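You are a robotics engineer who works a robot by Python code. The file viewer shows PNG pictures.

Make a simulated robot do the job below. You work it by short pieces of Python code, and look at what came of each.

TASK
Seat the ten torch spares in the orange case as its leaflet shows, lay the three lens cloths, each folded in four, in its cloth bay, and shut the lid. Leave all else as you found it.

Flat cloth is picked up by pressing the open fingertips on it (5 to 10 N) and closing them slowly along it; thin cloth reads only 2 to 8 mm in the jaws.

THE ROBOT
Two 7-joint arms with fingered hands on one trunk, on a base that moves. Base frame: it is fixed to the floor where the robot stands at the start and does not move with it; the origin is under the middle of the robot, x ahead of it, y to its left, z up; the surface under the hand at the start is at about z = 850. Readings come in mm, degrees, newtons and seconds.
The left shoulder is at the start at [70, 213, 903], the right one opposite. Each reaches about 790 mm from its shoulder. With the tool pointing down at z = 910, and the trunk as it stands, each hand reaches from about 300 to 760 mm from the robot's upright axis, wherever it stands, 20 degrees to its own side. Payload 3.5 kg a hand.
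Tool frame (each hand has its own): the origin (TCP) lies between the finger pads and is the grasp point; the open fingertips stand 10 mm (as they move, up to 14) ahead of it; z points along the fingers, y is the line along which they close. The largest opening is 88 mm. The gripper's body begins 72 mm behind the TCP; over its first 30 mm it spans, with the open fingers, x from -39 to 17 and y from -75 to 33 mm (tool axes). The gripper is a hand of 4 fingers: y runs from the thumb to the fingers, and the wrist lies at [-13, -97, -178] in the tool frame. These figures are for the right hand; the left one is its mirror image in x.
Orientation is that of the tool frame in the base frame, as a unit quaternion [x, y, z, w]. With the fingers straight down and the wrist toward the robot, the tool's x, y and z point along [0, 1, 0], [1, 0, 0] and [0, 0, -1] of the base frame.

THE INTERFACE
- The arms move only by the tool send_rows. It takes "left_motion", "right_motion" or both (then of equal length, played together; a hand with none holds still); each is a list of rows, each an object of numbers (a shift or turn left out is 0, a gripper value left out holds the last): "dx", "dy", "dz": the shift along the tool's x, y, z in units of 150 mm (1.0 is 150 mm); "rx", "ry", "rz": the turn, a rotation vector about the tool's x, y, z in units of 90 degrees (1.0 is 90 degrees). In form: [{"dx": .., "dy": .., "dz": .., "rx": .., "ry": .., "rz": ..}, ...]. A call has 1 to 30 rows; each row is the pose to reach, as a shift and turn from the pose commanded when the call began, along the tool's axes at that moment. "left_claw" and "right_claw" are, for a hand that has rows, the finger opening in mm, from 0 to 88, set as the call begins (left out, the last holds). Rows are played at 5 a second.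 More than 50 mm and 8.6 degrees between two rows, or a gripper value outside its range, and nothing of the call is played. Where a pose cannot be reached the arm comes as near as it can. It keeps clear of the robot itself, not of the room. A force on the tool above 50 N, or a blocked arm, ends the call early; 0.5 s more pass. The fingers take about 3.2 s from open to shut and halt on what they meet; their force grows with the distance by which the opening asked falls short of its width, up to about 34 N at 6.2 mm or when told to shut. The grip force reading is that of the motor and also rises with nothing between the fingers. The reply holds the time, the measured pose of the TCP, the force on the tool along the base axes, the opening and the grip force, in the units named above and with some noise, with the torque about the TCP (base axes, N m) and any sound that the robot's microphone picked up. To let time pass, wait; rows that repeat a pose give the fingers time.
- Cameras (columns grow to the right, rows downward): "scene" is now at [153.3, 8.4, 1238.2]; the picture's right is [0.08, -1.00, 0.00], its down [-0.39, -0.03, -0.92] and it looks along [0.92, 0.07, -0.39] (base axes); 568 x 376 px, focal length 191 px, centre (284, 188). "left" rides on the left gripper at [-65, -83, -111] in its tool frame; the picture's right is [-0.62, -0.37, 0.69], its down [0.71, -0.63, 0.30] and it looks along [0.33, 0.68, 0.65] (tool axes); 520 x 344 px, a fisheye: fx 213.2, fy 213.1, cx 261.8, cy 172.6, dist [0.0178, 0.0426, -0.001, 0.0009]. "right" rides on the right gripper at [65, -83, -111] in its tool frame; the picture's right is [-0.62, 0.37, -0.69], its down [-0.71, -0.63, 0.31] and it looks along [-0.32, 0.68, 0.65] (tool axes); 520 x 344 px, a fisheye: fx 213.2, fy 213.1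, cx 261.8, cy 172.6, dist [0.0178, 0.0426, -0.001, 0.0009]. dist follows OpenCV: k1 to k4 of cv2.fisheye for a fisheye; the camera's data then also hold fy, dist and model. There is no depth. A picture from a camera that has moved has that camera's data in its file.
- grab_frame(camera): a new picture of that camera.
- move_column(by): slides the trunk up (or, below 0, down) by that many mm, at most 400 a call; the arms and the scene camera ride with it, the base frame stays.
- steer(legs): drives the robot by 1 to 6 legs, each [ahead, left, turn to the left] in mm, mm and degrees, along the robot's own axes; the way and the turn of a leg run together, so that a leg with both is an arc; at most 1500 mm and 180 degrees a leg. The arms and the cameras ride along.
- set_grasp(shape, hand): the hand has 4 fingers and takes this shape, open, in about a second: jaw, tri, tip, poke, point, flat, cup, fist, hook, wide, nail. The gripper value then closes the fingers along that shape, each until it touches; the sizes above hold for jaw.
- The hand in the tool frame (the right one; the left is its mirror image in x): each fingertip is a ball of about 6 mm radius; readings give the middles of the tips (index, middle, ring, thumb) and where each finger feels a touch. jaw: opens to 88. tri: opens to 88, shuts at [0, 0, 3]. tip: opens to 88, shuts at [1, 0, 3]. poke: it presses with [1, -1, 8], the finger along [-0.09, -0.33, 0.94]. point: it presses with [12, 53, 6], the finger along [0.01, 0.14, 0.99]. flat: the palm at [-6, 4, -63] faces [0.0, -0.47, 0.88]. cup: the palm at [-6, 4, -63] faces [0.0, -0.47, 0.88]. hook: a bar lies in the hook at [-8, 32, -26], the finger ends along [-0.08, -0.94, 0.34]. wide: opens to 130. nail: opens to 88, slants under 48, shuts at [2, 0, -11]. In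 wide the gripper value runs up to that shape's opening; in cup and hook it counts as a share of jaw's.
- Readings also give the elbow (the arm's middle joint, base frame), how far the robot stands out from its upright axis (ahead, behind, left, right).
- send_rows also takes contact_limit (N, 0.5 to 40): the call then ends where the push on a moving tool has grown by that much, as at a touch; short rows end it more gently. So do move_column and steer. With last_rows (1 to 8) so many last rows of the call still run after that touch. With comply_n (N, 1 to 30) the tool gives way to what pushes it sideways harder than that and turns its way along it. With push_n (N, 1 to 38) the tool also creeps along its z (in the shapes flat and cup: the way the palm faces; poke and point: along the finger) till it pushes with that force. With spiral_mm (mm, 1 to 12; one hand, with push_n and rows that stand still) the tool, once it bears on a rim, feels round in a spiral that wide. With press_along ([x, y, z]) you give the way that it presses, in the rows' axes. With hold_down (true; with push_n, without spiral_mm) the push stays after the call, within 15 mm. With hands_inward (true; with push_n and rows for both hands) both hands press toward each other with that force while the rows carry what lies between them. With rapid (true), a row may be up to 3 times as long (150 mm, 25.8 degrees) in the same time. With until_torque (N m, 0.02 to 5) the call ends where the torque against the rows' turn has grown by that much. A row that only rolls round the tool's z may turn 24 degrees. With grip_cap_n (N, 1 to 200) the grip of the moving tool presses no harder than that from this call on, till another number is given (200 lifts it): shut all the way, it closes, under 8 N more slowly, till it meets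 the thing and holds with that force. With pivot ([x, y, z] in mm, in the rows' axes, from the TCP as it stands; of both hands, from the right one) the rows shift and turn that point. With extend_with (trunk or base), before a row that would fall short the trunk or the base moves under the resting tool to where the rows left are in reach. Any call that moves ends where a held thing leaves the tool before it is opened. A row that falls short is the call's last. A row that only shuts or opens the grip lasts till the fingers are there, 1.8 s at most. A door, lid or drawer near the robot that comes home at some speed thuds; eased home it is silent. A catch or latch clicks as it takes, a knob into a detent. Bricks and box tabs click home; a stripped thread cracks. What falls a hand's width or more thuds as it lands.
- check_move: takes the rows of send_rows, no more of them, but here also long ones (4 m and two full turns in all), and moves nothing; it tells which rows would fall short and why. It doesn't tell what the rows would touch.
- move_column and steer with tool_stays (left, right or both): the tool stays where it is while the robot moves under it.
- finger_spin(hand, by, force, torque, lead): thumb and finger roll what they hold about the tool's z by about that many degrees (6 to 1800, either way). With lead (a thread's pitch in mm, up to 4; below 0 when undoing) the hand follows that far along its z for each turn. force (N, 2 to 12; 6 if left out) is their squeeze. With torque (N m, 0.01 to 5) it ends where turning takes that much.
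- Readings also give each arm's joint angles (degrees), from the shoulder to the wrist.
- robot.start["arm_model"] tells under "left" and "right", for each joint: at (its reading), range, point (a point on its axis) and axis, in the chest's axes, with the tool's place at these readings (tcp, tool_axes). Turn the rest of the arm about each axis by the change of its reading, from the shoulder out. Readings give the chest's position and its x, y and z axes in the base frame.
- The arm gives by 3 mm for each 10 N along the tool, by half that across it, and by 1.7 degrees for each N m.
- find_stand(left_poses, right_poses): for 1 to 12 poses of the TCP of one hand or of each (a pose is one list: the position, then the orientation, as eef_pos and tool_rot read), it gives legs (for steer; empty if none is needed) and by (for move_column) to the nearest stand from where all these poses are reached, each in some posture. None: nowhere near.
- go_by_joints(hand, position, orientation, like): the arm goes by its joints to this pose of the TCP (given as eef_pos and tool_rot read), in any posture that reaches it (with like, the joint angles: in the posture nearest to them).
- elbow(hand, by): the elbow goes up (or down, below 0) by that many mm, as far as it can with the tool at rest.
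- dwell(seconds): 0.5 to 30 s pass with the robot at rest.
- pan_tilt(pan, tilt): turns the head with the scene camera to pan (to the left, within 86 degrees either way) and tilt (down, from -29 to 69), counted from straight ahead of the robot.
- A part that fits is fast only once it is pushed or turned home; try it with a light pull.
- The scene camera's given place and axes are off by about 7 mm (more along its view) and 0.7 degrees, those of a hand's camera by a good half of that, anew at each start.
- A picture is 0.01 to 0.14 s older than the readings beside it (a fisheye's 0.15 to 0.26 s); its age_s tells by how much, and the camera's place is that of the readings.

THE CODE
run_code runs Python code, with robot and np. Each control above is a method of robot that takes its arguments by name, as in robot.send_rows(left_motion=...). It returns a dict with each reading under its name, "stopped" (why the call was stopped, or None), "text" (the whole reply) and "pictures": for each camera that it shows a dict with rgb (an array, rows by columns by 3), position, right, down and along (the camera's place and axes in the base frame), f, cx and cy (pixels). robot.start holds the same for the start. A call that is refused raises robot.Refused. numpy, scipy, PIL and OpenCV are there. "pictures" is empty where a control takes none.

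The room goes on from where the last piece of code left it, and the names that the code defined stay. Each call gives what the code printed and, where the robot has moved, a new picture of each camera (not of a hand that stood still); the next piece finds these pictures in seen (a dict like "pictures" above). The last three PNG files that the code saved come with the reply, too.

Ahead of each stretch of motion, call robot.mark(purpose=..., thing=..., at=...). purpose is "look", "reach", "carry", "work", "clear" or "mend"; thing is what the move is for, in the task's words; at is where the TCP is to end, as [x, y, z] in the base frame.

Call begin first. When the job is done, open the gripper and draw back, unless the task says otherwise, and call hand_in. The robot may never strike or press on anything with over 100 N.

Request:
begin()

```text
The code runs in /workdir/runs/start0.
clock: 0.0
left_eef_pos: [463.1, 318.7, 1219.4]
left_tool_rot: [0.708, 0.706, -0.001, -0.004]
left_force: [0.0, 0.0, 0.0]
left_moment: [0.0, 0.0, 0.0]
left_gripper_width: 87.6
left_grip_force: 0.0
left_shape: jaw
left_fingertips: [[-5.0, 49.5, 1.9], [8.5, 49.8, 2.9], [23.6, 49.9, 0.2], [-0.2, -50.3, 1.5]]
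left_joint angles: [157.8, 13.4, -3.0, 16.5, -18.1, -104.4, 4.2]
left_elbow: [205.0, 283.0, 1158.0]
right_eef_pos: [532.6, -172.0, 1180.2]
right_tool_rot: [0.707, 0.707, 0.001, 0.003]
right_force: [0.0, 0.0, 0.0]
right_moment: [0.0, 0.0, 0.0]
right_gripper_width: 87.6
right_grip_force: 0.1
right_shape: jaw
right_fingertips: [[5.7, 48.5, 1.6], [-9.0, 50.4, 3.2], [-23.3, 50.1, -0.4], [-0.1, -50.9, 1.0]]
right_joint angles: [156.8, -3.9, 2.4, 30.4, 13.5, -88.8, -9.0]
right_elbow: [212.9, -190.9, 1162.0]
trunk travel left (down, up): [-466.0, 374.0]
robot x, y, heading: [6.0, -1.1, 0.3]
stands out: [600.0, 260.0, 380.0, 270.0]
chest position: [2.5, 0.5, 903.2]
chest axes: [[1.0, 0.0, -0.0027], [0.0, 1.0, -0.0006], [0.0027, 0.0006, 1.0]]
head pan, tilt: [4.4, 22.7]
at 0 s; pictures: scene, right, left
```

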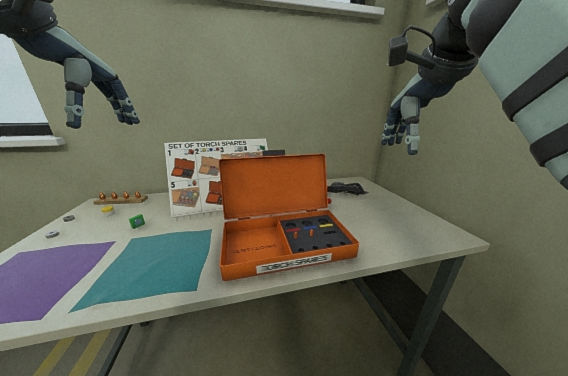

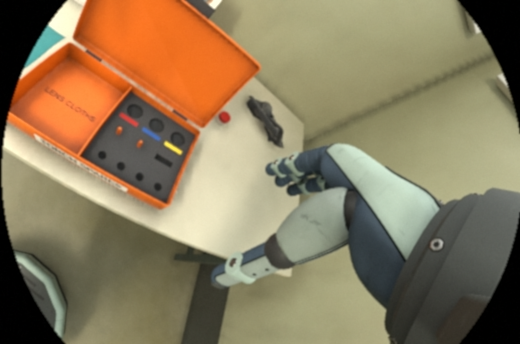

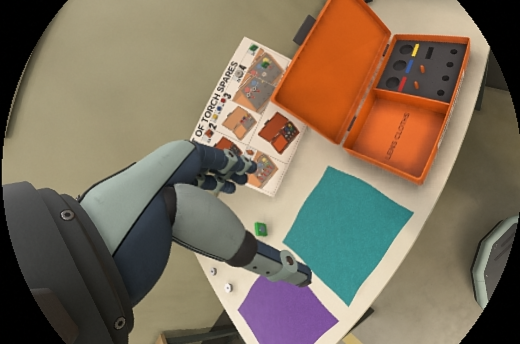

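```python
import numpy as np, cv2, json
from PIL import Image
st=robot.start
print(st.keys())
for k,v in st['pictures'].items():
    print(k,{a:(b if a!='rgb' else b.shape) for a,b in v.items()})
print(st['arm_model'])
def up(img,s=3,box=None,name='a.png'):
    im=Image.fromarray(img)
    if box: im=im.crop(box)
    im=im.resize((int(im.width*s),int(im.height*s)),Image.LANCZOS)
    im.save(name)
up(st['pictures']['scene']['rgb'],3,None,'s.png')
up(st['pictures']['left']['rgb'],3,None,'l.png')
up(st['pictures']['right']['rgb'],3,None,'r.png')
```

```text
dict_keys(['stopped', 'text', 'clock', 'left_eef_pos', 'left_tool_rot', 'left_force', 'left_moment', 'left_gripper_width', 'left_grip_force', 'left_shape', 'left_fingertips', 'left_joint angles', 'left_elbow', 'right_eef_pos', 'right_tool_rot', 'right_force', 'right_moment', 'right_gripper_width', 'right_grip_force', 'right_shape', 'right_fingertips', 'right_joint angles', 'right_elbow', 'trunk travel left (down, up)', 'robot x, y, heading', 'stands out', 'chest position', 'chest axes', 'head pan, tilt', 'pictures', 'arm_model'])
scene {'position': array([ 153.3,    8.4, 1238.2]), 'right': array([ 7.620e-02, -9.971e-01,  4.000e-04]), 'down': array([-0.3873, -0.03  , -0.9215]), 'along': array([ 0.9188,  0.07  , -0.3884]), 'f': 190.8, 'cx': 284.0, 'cy': 188.0, 'age_s': 0.015, 'rgb': (376, 568, 3)}
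right {'position': array([ 449.1, -106.2, 1291. ]), 'right': array([ 0.3656, -0.6169,  0.6969]), 'down': array([-0.6282, -0.7161, -0.3044]), 'along': array([ 0.6868, -0.3266, -0.6493]), 'f': 213.2, 'cx': 261.8, 'cy': 172.6, 'fy': 213.1, 'dist': array([ 0.0178,  0.0426, -0.001 ,  0.0009]), 'model': 'fisheye', 'age_s': 0.197, 'rgb': (344, 520, 3)}
left {'position': array([ 380.5,  253. , 1331.6]), 'right': array([-0.3747, -0.6175, -0.6917]), 'down': array([-0.6309,  0.7164, -0.2978]), 'along': array([ 0.6794,  0.3248, -0.6579]), 'f': 213.2, 'cx': 261.8, 'cy': 172.6, 'fy': 213.1, 'dist': array([ 0.0178,  0.0426, -0.001 ,  0.0009]), 'model': 'fisheye', 'age_s': 0.243, 'rgb': (344, 520, 3)}
{'left': {'at': [157.8, 13.4, -2.96, 16.46, -18.09, -104.38, 4.23], 'range': [[-66.0, 170.0], [-23.0, 147.0], [-147.0, 147.0], [2.0, 144.0], [-84.0, 84.0], [-115.0, 115.0], [-172.0, 172.0]], 'point': [[67.5, 144.8, 0.4], [67.5, 212.3, 0.5], [99.8, 232.8, 80.3], [201.9, 282.0, 255.4], [314.7, 334.8, 441.0], [359.8, 329.2, 497.3], [392.8, 329.4, 453.3]], 'axis': [[0.0, -1.0, -0.0006], [-0.9269, -0.0002, 0.3753], [-0.365, -0.2312, -0.9018], [-0.1348, 0.9716, -0.1945], [-0.78, 0.017, 0.6255], [-0.0616, -0.9969, -0.0497], [-0.601, -0.0027, 0.7993]], 'slides': [False, False, False, False, False, False, False], 'tcp': [456.4, 317.3, 319.3], 'tool_axes': [[0.0026, 1.0, 0.0053], [1.0, -0.0026, -0.0011], [-0.0011, 0.0053, -1.0]]}, 'right': {'at': [156.77, -3.92, 2.4, 30.39, 13.53, -88.8, -8.99], 'range': [[-66.0, 170.0], [-23.0, 147.0], [-147.0, 147.0], [2.0, 144.0], [-84.0, 84.0], [-115.0, 115.0], [-172.0, 172.0]], 'point': [[67.5, -146.0, 0.3], [67.5, -213.5, 0.2], [102.1, -207.5, 81.5], [209.5, -192.2, 259.7], [369.9, -174.6, 414.2], [427.4, -185.9, 456.6], [461.0, -185.9, 413.0]], 'axis': [[0.0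, -1.0, -0.0006], [0.92, 0.0002, -0.392], [0.391, 0.0678, 0.9179], [-0.0653, 0.9968, -0.0458], [0.5941, 0.0019, -0.8044], [-0.1241, -0.9878, -0.094], [0.6105, -0.0013, -0.792]], 'slides': [False, False, False, False, False, False, False], 'tcp': [526.2, -173.6, 279.8], 'tool_axes': [[0.0003, 1.0, -0.0014], [0.9999, -0.0003, 0.011], [0.011, -0.0014, -0.9999]]}}
at 0 s; pictures: s.png, l.png, r.png
```

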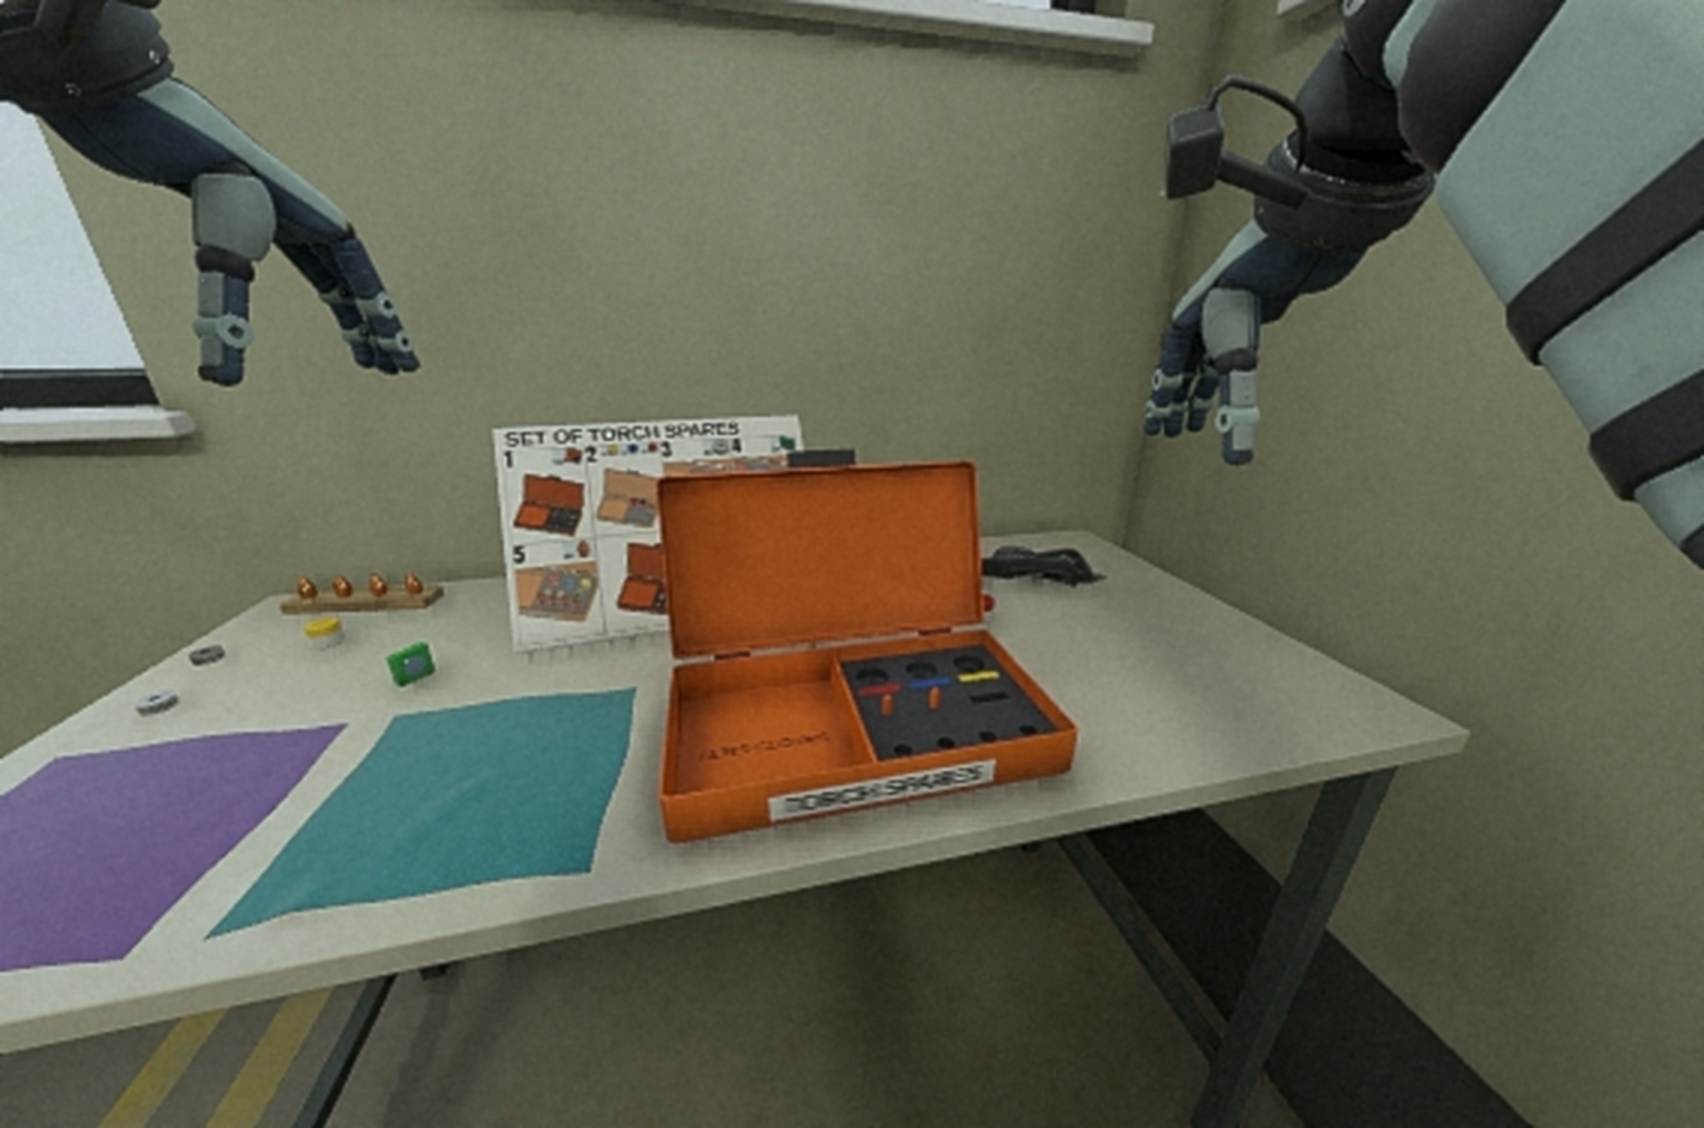

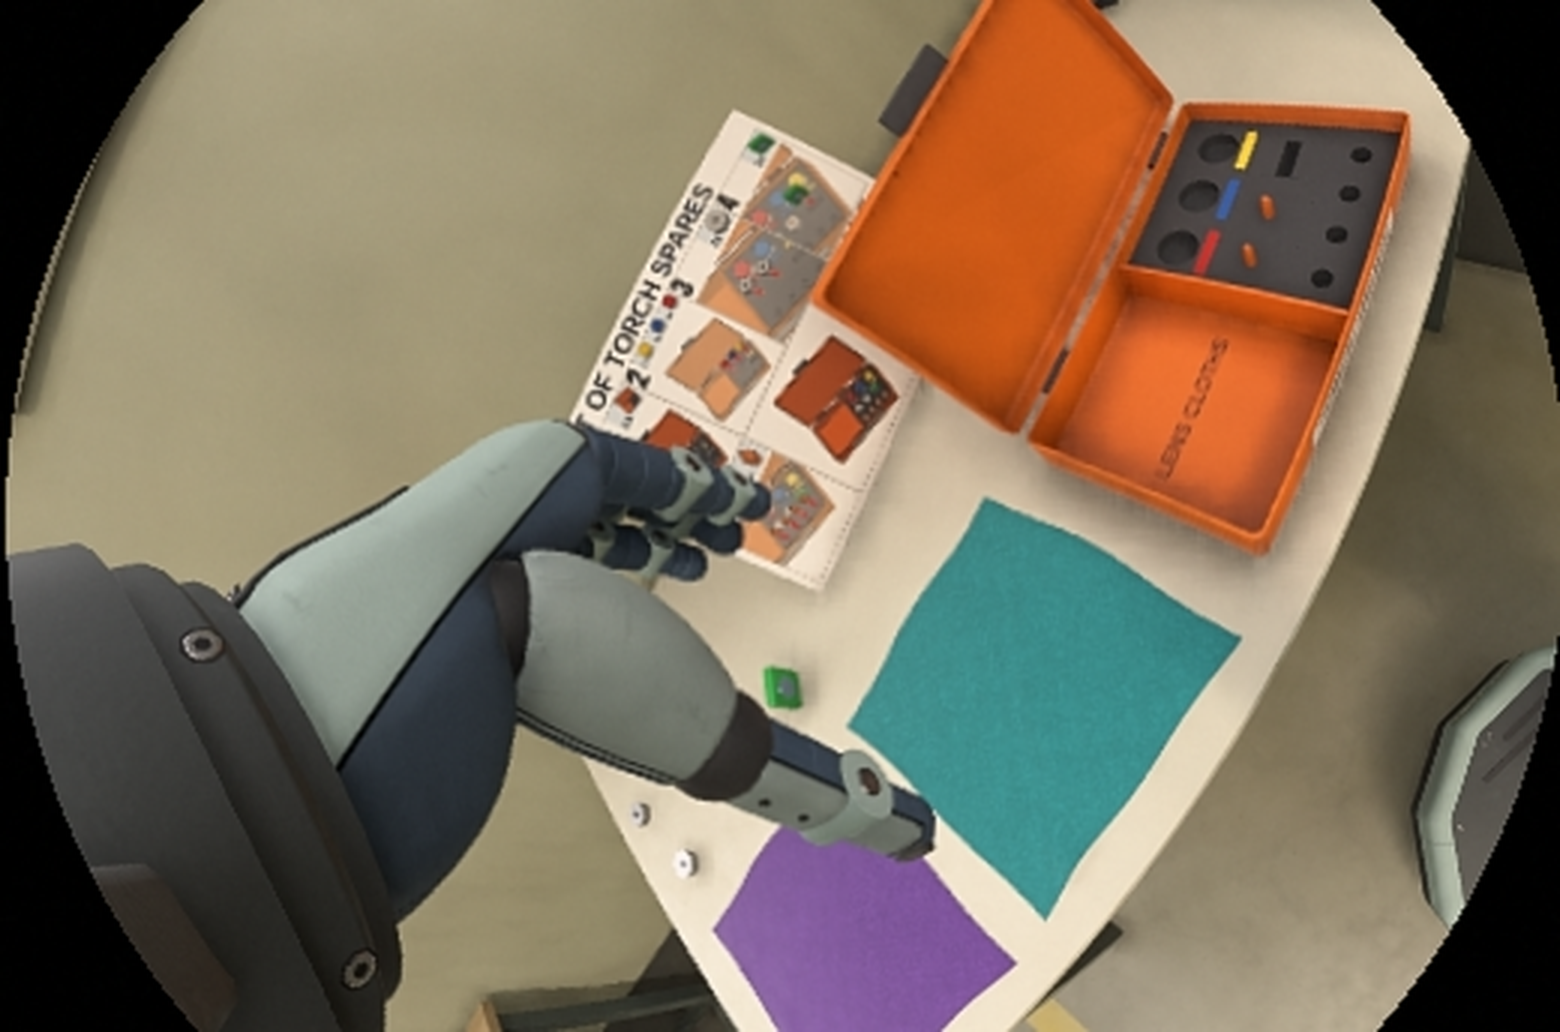

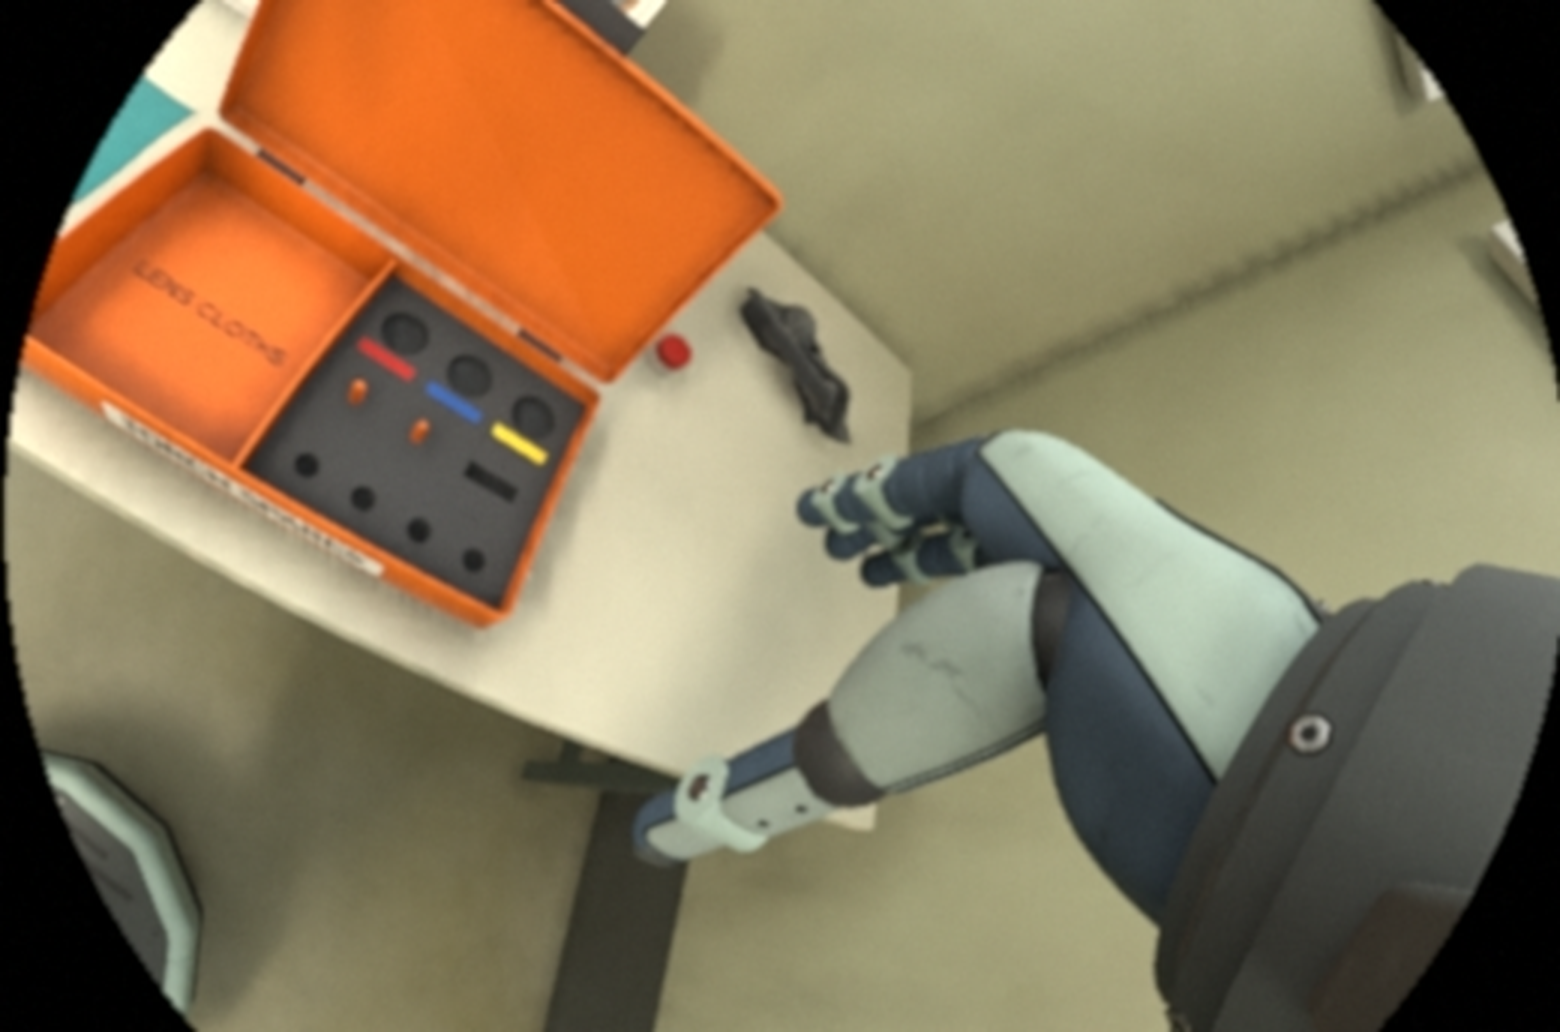

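```python
from scipy.spatial.transform import Rotation as Rot
def ray(p,u,v):
    if p.get('model')=='fisheye':
        K=np.array([[p['f'],0,p['cx']],[0,p['fy'],p['cy']],[0,0,1.]])
        xd=(u-p['cx'])/p['f']; yd=(v-p['cy'])/p['fy']
        td=np.hypot(xd,yd); k=p['dist']; th=td
        for _ in range(20):
            f=th*(1+k[0]*th**2+k[1]*th**4+k[2]*th**6+k[3]*th**8)-td
            df=1+3*k[0]*th**2+5*k[1]*th**4+7*k[2]*th**6+9*k[3]*th**8
            th-=f/df
        s=np.sin(th)/td if td>1e-9 else 1
        c=np.array([xd*s,yd*s,np.cos(th)])
    else:
        c=np.array([(u-p['cx'])/p['f'],(v-p['cy'])/p['f'],1.])
    d=c[0]*np.array(p['right'])+c[1]*np.array(p['down'])+c[2]*np.array(p['along'])
    return np.array(p['position'],float),d/np.linalg.norm(d)
def onz(p,u,v,z):
    o,d=ray(p,u,v); return o+d*(z-o[2])/d[2]
def proj(p,X):
    X=np.asarray(X,float); D=X-np.array(p['position'])
    x=D@np.array(p['right']); y=D@np.array(p['down']); z=D@np.array(p['along'])
    if p.get('model')=='fisheye':
        r=np.hypot(x,y); th=np.arctan2(r,z); k=p['dist']
        td=th*(1+k[0]*th**2+k[1]*th**4+k[2]*th**6+k[3]*th**8)
        s=td/np.maximum(r,1e-9)
        return np.stack([p['cx']+p['f']*x*s,p['cy']+p['fy']*y*s],-1)
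    return np.stack([p['cx']+p['f']*x/z,p['cy']+p['f']*y/z],-1)
def tri(obs):
    A=np.zeros((3,3));b=np.zeros(3);R=[]
    for p,u,v in obs:
        o,d=ray(p,u,v);M=np.eye(3)-np.outer(d,d);A+=M;b+=M@o;R.append((o,M))
    X=np.linalg.solve(A,b)
    return X.round(1),[round(float(np.linalg.norm(M@(X-o))),1) for o,M in R]
def grab(cam,n=6):
    ps=[robot.grab_frame(camera=cam)['pictures'][cam] for _ in range(n)]
    p=dict(ps[-1]); p['rgb']=np.mean([q['rgb'].astype(float) for q in ps],0).round().astype(np.uint8)
    return p
P={}
for c in ['scene','left','right']: P['0'+c]=grab(c)
robot.mark(purpose='look',thing='lens cloths and torch spares',at=[463,319,1219])
r=robot.pan_tilt(pan=45,tilt=30)
print(r['text'])
P['1scene']=grab('scene')
up(P['1scene']['rgb'],3,None,'s.png')
```

```text
clock: 1.5
left_eef_pos: [462.7, 318.5, 1219.0]
left_tool_rot: [0.708, 0.706, -0.001, -0.004]
left_force: [0.1, 0.1, 0.1]
left_moment: [-0.01, 0.02, -0.01]
left_gripper_width: 87.6
left_grip_force: 0.0
left_shape: jaw
left_fingertips: [[-5.0, 49.5, 1.9], [8.5, 49.8, 2.9], [23.6, 49.9, 0.2], [-0.2, -50.3, 1.5]]
left_joint angles: [158.1, 13.5, -3.0, 17.0, -18.7, -104.2, 4.8]
left_elbow: [204.0, 283.0, 1158.1]
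right_eef_pos: [532.6, -171.7, 1179.8]
right_tool_rot: [0.707, 0.707, 0.0, 0.003]
right_force: [-0.2, -0.1, -0.2]
right_moment: [0.01, -0.04, 0.0]
right_gripper_width: 87.6
right_grip_force: 0.1
right_shape: jaw
right_fingertips: [[5.7, 48.5, 1.6], [-9.0, 50.4, 3.2], [-23.3, 50.1, -0.4], [-0.1, -50.9, 1.0]]
right_joint angles: [156.8, -4.0, 2.4, 30.5, 13.5, -88.8, -9.0]
right_elbow: [212.9, -190.9, 1162.0]
trunk travel left (down, up): [-466.0, 374.0]
robot x, y, heading: [6.0, -1.1, 0.3]
stands out: [600.0, 260.0, 380.0, 270.0]
chest position: [2.5, 0.5, 903.2]
chest axes: [[1.0, 0.0, -0.0027], [0.0, 1.0, -0.0007], [0.0027, 0.0007, 1.0]]
head pan, tilt: [44.9, 30.1]
at 1 s; pictures: scene, s.png
```

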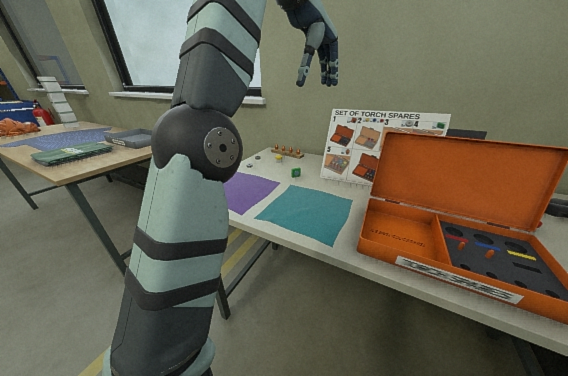

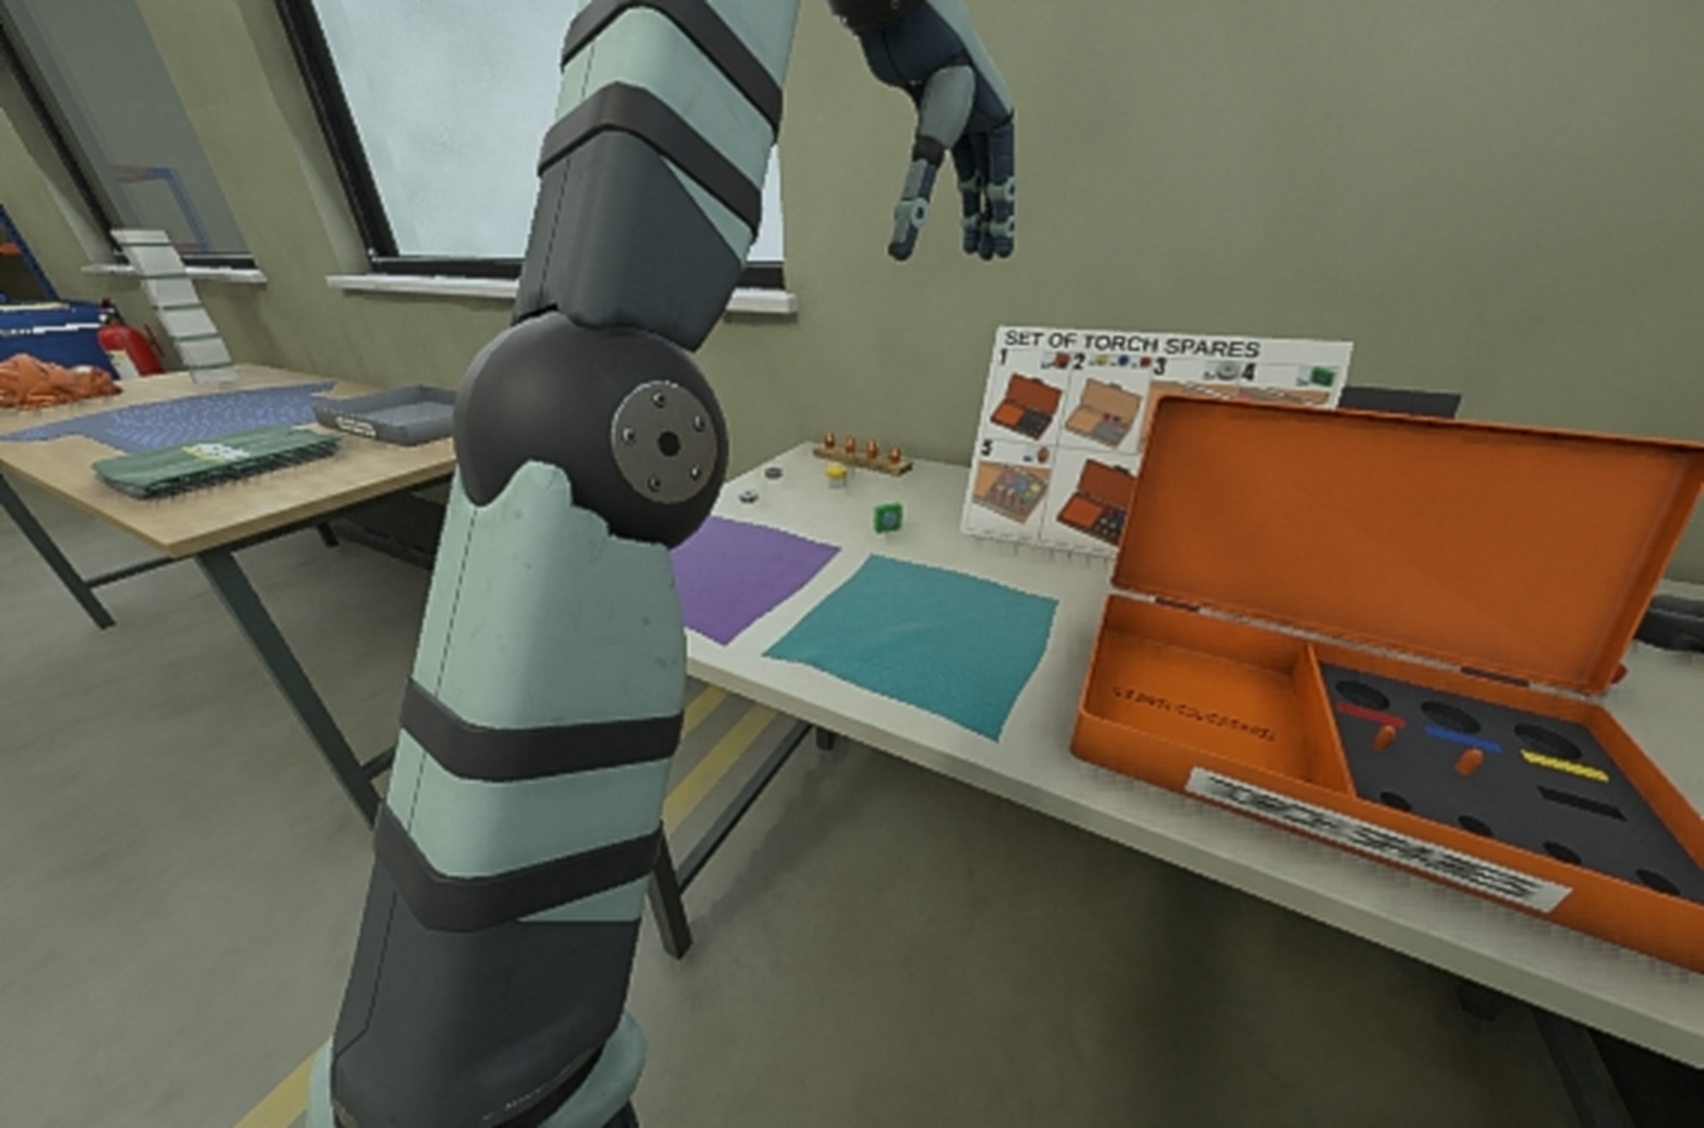

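```python
def ortho(p,xr,yr,z,s=1.0,name=None,grid=50,rot=0,org=(0,0)):
    # image: up = +x, left = +y  (in a frame rotated by rot about org)
    xs=np.arange(xr[1],xr[0],-1/s); ys=np.arange(yr[1],yr[0],-1/s)
    X,Y=np.meshgrid(xs,ys,indexing='ij')
    c,sn=np.cos(np.radians(rot)),np.sin(np.radians(rot))
    W=np.stack([org[0]+c*X-sn*Y,org[1]+sn*X+c*Y,np.full_like(X,z)],-1)
    uv=proj(p,W).astype(np.float32)
    front=((W-np.array(p['position']))@np.array(p['along']))>0
    im=cv2.remap(p['rgb'],uv[...,0],uv[...,1],cv2.INTER_CUBIC)
    if p.get('model')!='fisheye': im[~front]=0
    im=np.ascontiguousarray(im)
    if grid:
        ov=im.copy()
        for x in np.arange(np.ceil(xr[0]/grid)*grid,xr[1],grid):
            r_=int(round((xr[1]-x)*s)); cv2.line(ov,(0,r_),(im.shape[1],r_),(0,255,255),1)
        for y in np.arange(np.ceil(yr[0]/grid)*grid,yr[1],grid):
            c_=int(round((yr[1]-y)*s)); cv2.line(ov,(c_,0),(c_,im.shape[0]),(0,255,255),1)
        im=cv2.addWeighted(ov,0.3,im,0.7,0)
        for x in np.arange(np.ceil(xr[0]/grid)*grid,xr[1],grid):
            cv2.putText(im,str(int(x)),(2,int((xr[1]-x)*s)-2),0,0.4,(255,0,0),1)
        for y in np.arange(np.ceil(yr[0]/grid)*grid,yr[1],grid):
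            cv2.putText(im,str(int(y)),(int((yr[1]-y)*s)+2,12),0,0.4,(255,0,0),1)
    if name: Image.fromarray(im).save(name)
    return im
S0,L0,R0,S1=P['0scene'],P['0left'],P['0right'],P['1scene']
print('teal corners')
print(tri([(S0,636/3,688/3),(L0,986/3,498/3)]))
print(tri([(S0,591/3,871/3),(L0,1241/3,637/3)]))
print(tri([(S0,206/3,938/3),(L0,1046/3,918/3)]))
print(tri([(S0,394/3,716/3),(L0,848/3,725/3)]))
print('bulb holes',tri([(S0,902/3,749/3),(L0,1322/3,277/3),(R0,306/3,464/3)]),tri([(S0,1028/3,729/3),(L0,1361/3,154/3),(R0,473/3,560/3)]))
print('red',tri([(S0,986/3,603/3),(R0,674/3,350/3)]))
ortho(S0,(300,1200),(-500,900),850,1.1,'a.png')
ortho(L0,(300,1200),(-500,900),850,1.1,'b.png')
ortho(R0,(300,1200),(-500,900),850,1.1,'c.png')
```

```text
teal corners
(array([711.3, 312. , 831.7]), [0.8, 0.8])
(array([462.3, 238.7, 836.7]), [1.7, 1.7])
(array([388. , 480.9, 838.7]), [1.7, 1.7])
(array([637.5, 557. , 833.1]), [1.9, 1.9])
bulb holes (array([589.3,  -5.8, 868.1]), [2.9, 2.1, 3.0]) (array([ 630.6, -130.3,  865.3]), [2.9, 1.5, 3.6])
red (array([ 947.6, -127.7,  849.2]), [8.9, 8.9])
at 1 s; pictures: a.png, b.png, c.png
```

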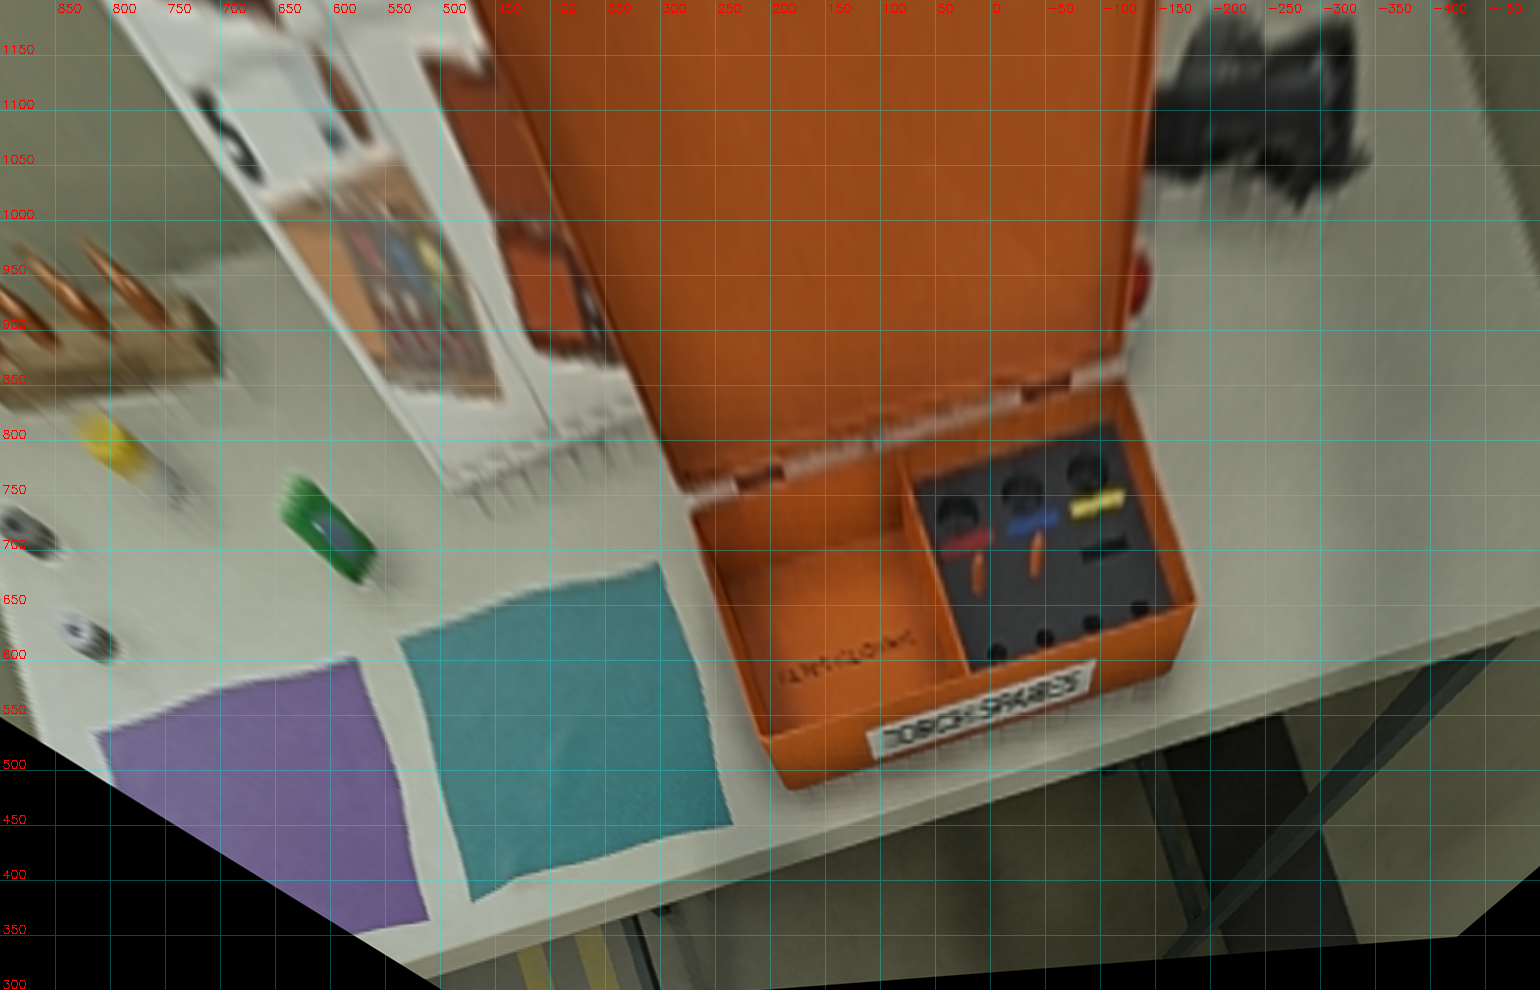

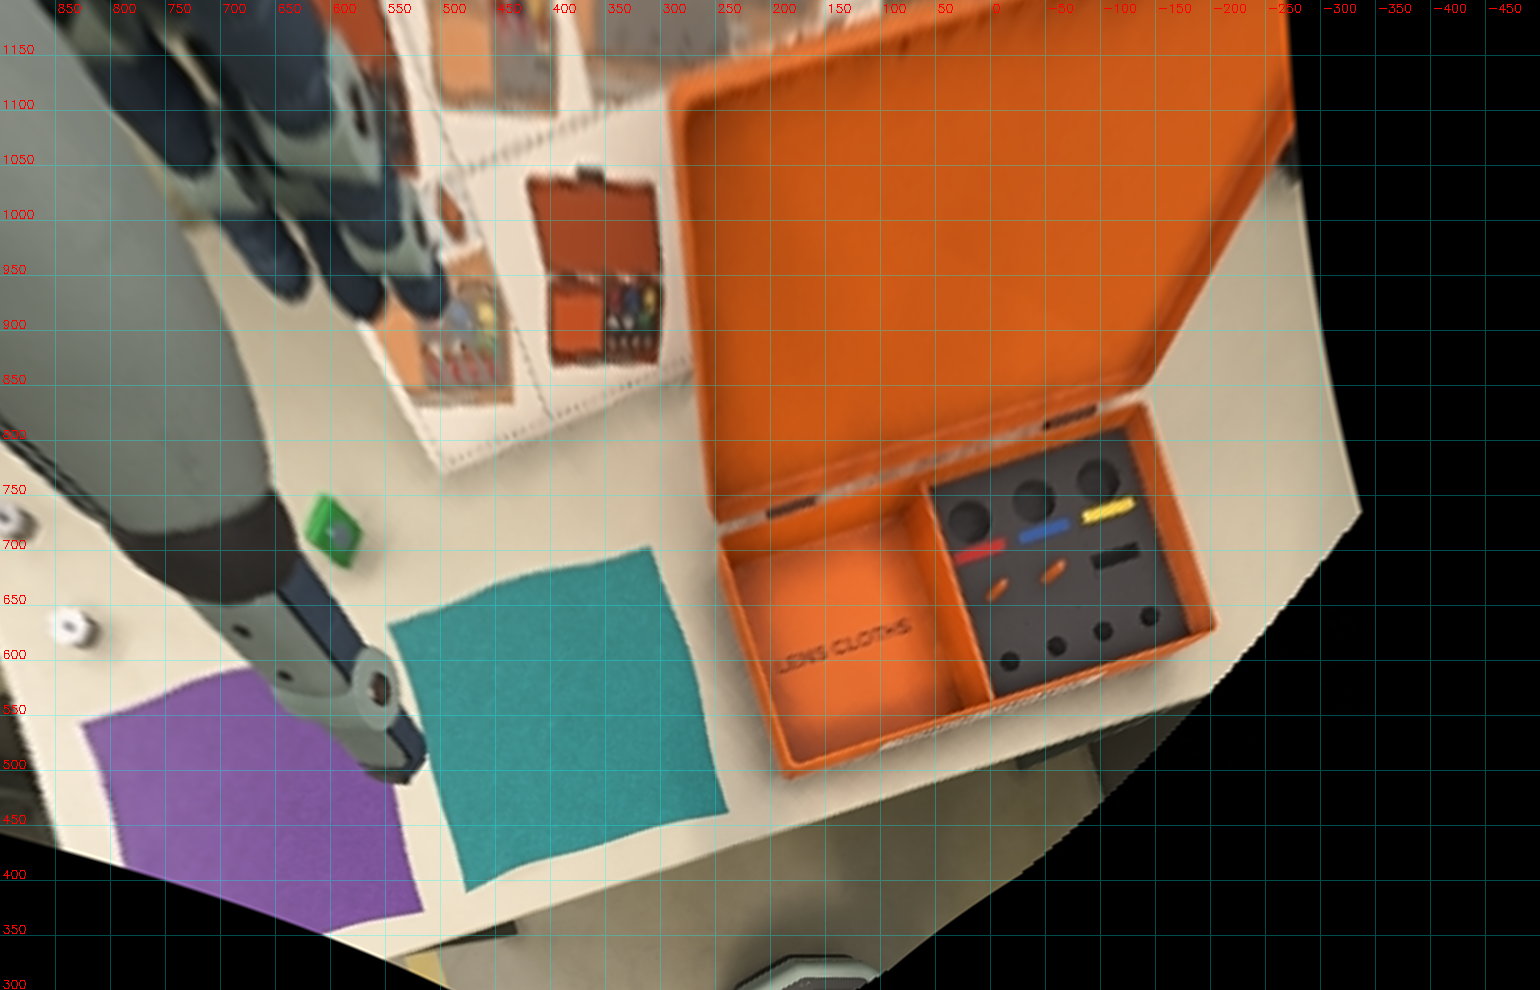

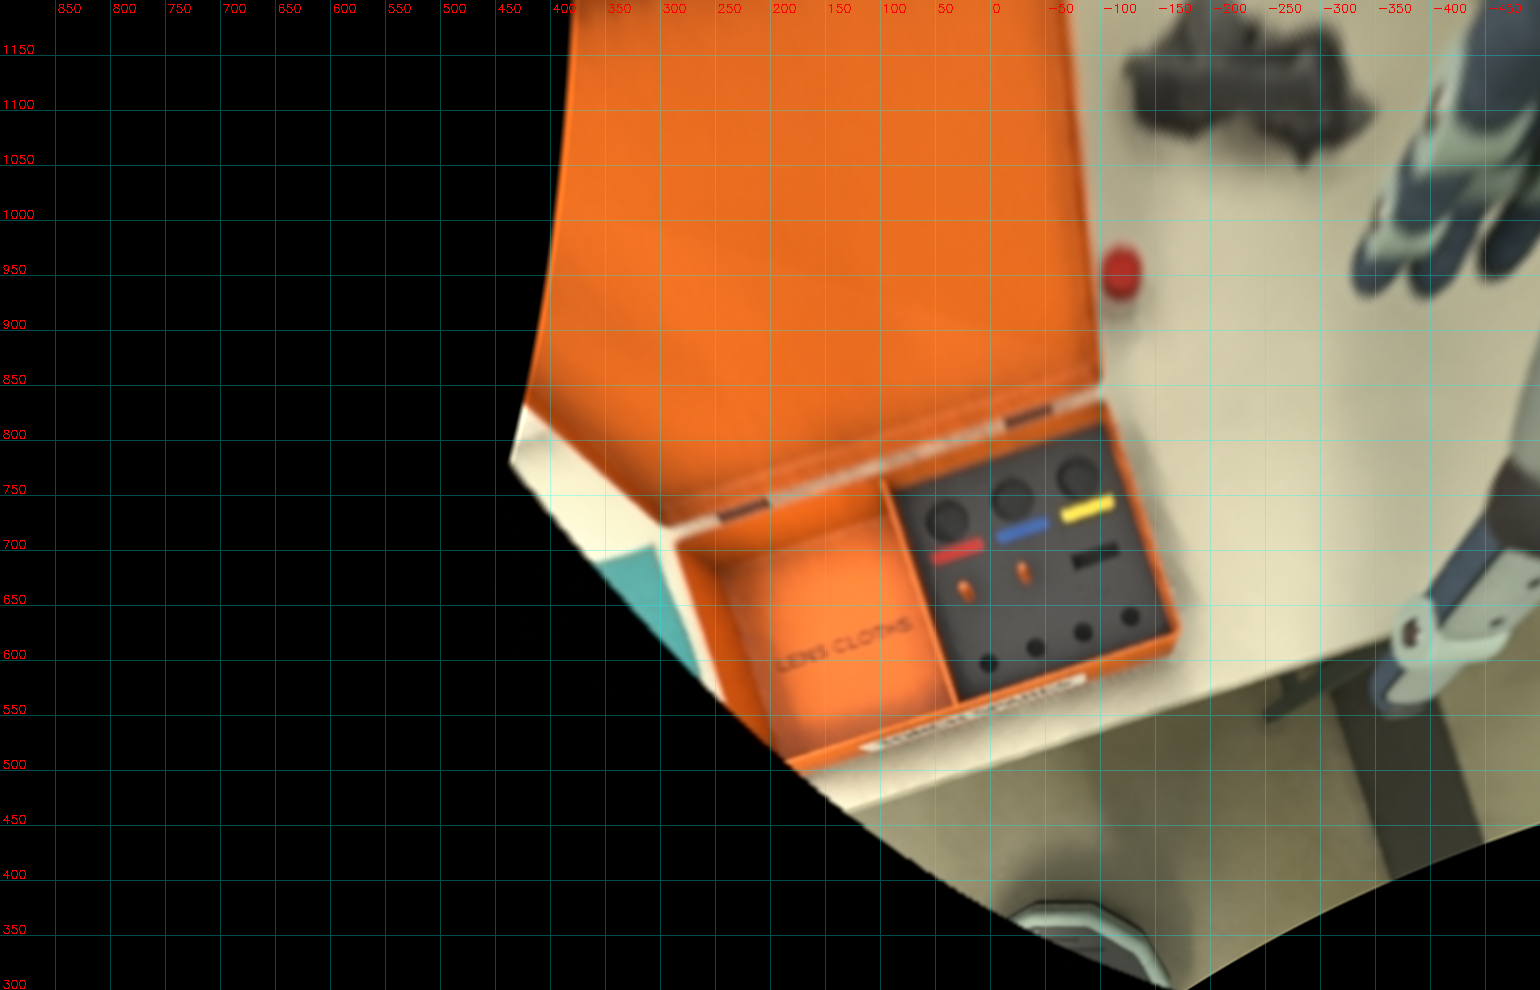

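```python
TR=tri([(S0,798/3,415/3),(L0,735/3,110/3)]);BL=tri([(S0,514/3,651/3),(L0,820/3,591/3)])
print(TR,BL)
def planeview(p,O,ex,ey,w,h,s,name=None):
    a,b=np.meshgrid(np.arange(0,w,1/s),np.arange(0,h,1/s))
    W=np.array(O)+a[...,None]*np.array(ex)+b[...,None]*np.array(ey)
    uv=proj(p,W).astype(np.float32)
    im=cv2.remap(p['rgb'],uv[...,0],uv[...,1],cv2.INTER_LANCZOS4)
    if name: Image.fromarray(im).save(name)
    return im
ex=np.array([np.sin(np.radians(20)),-np.cos(np.radians(20)),0])
d=BL[0]-TR[0]; w=-d@ex; ey=d+w*ex; h=np.linalg.norm(ey); ey/=h
print(w,h,ey)
O=TR[0]-w*ex
planeview(L0,O-20*ex-20*ey,ex,ey,w+40,h+40,3,'a.png')
planeview(S1,O-20*ex-20*ey,ex,ey,w+40,h+40,3,'b.png')
```

```text
(array([1092.1,  167.2, 1101.3]), [1.0, 1.0]) (array([780. , 509.5, 832.7]), [1.7, 1.7])
428.40127082695767 321.2382467170552 [-0.51543718 -0.18760379 -0.83613954]
at 1 s; pictures: a.png, b.png
```

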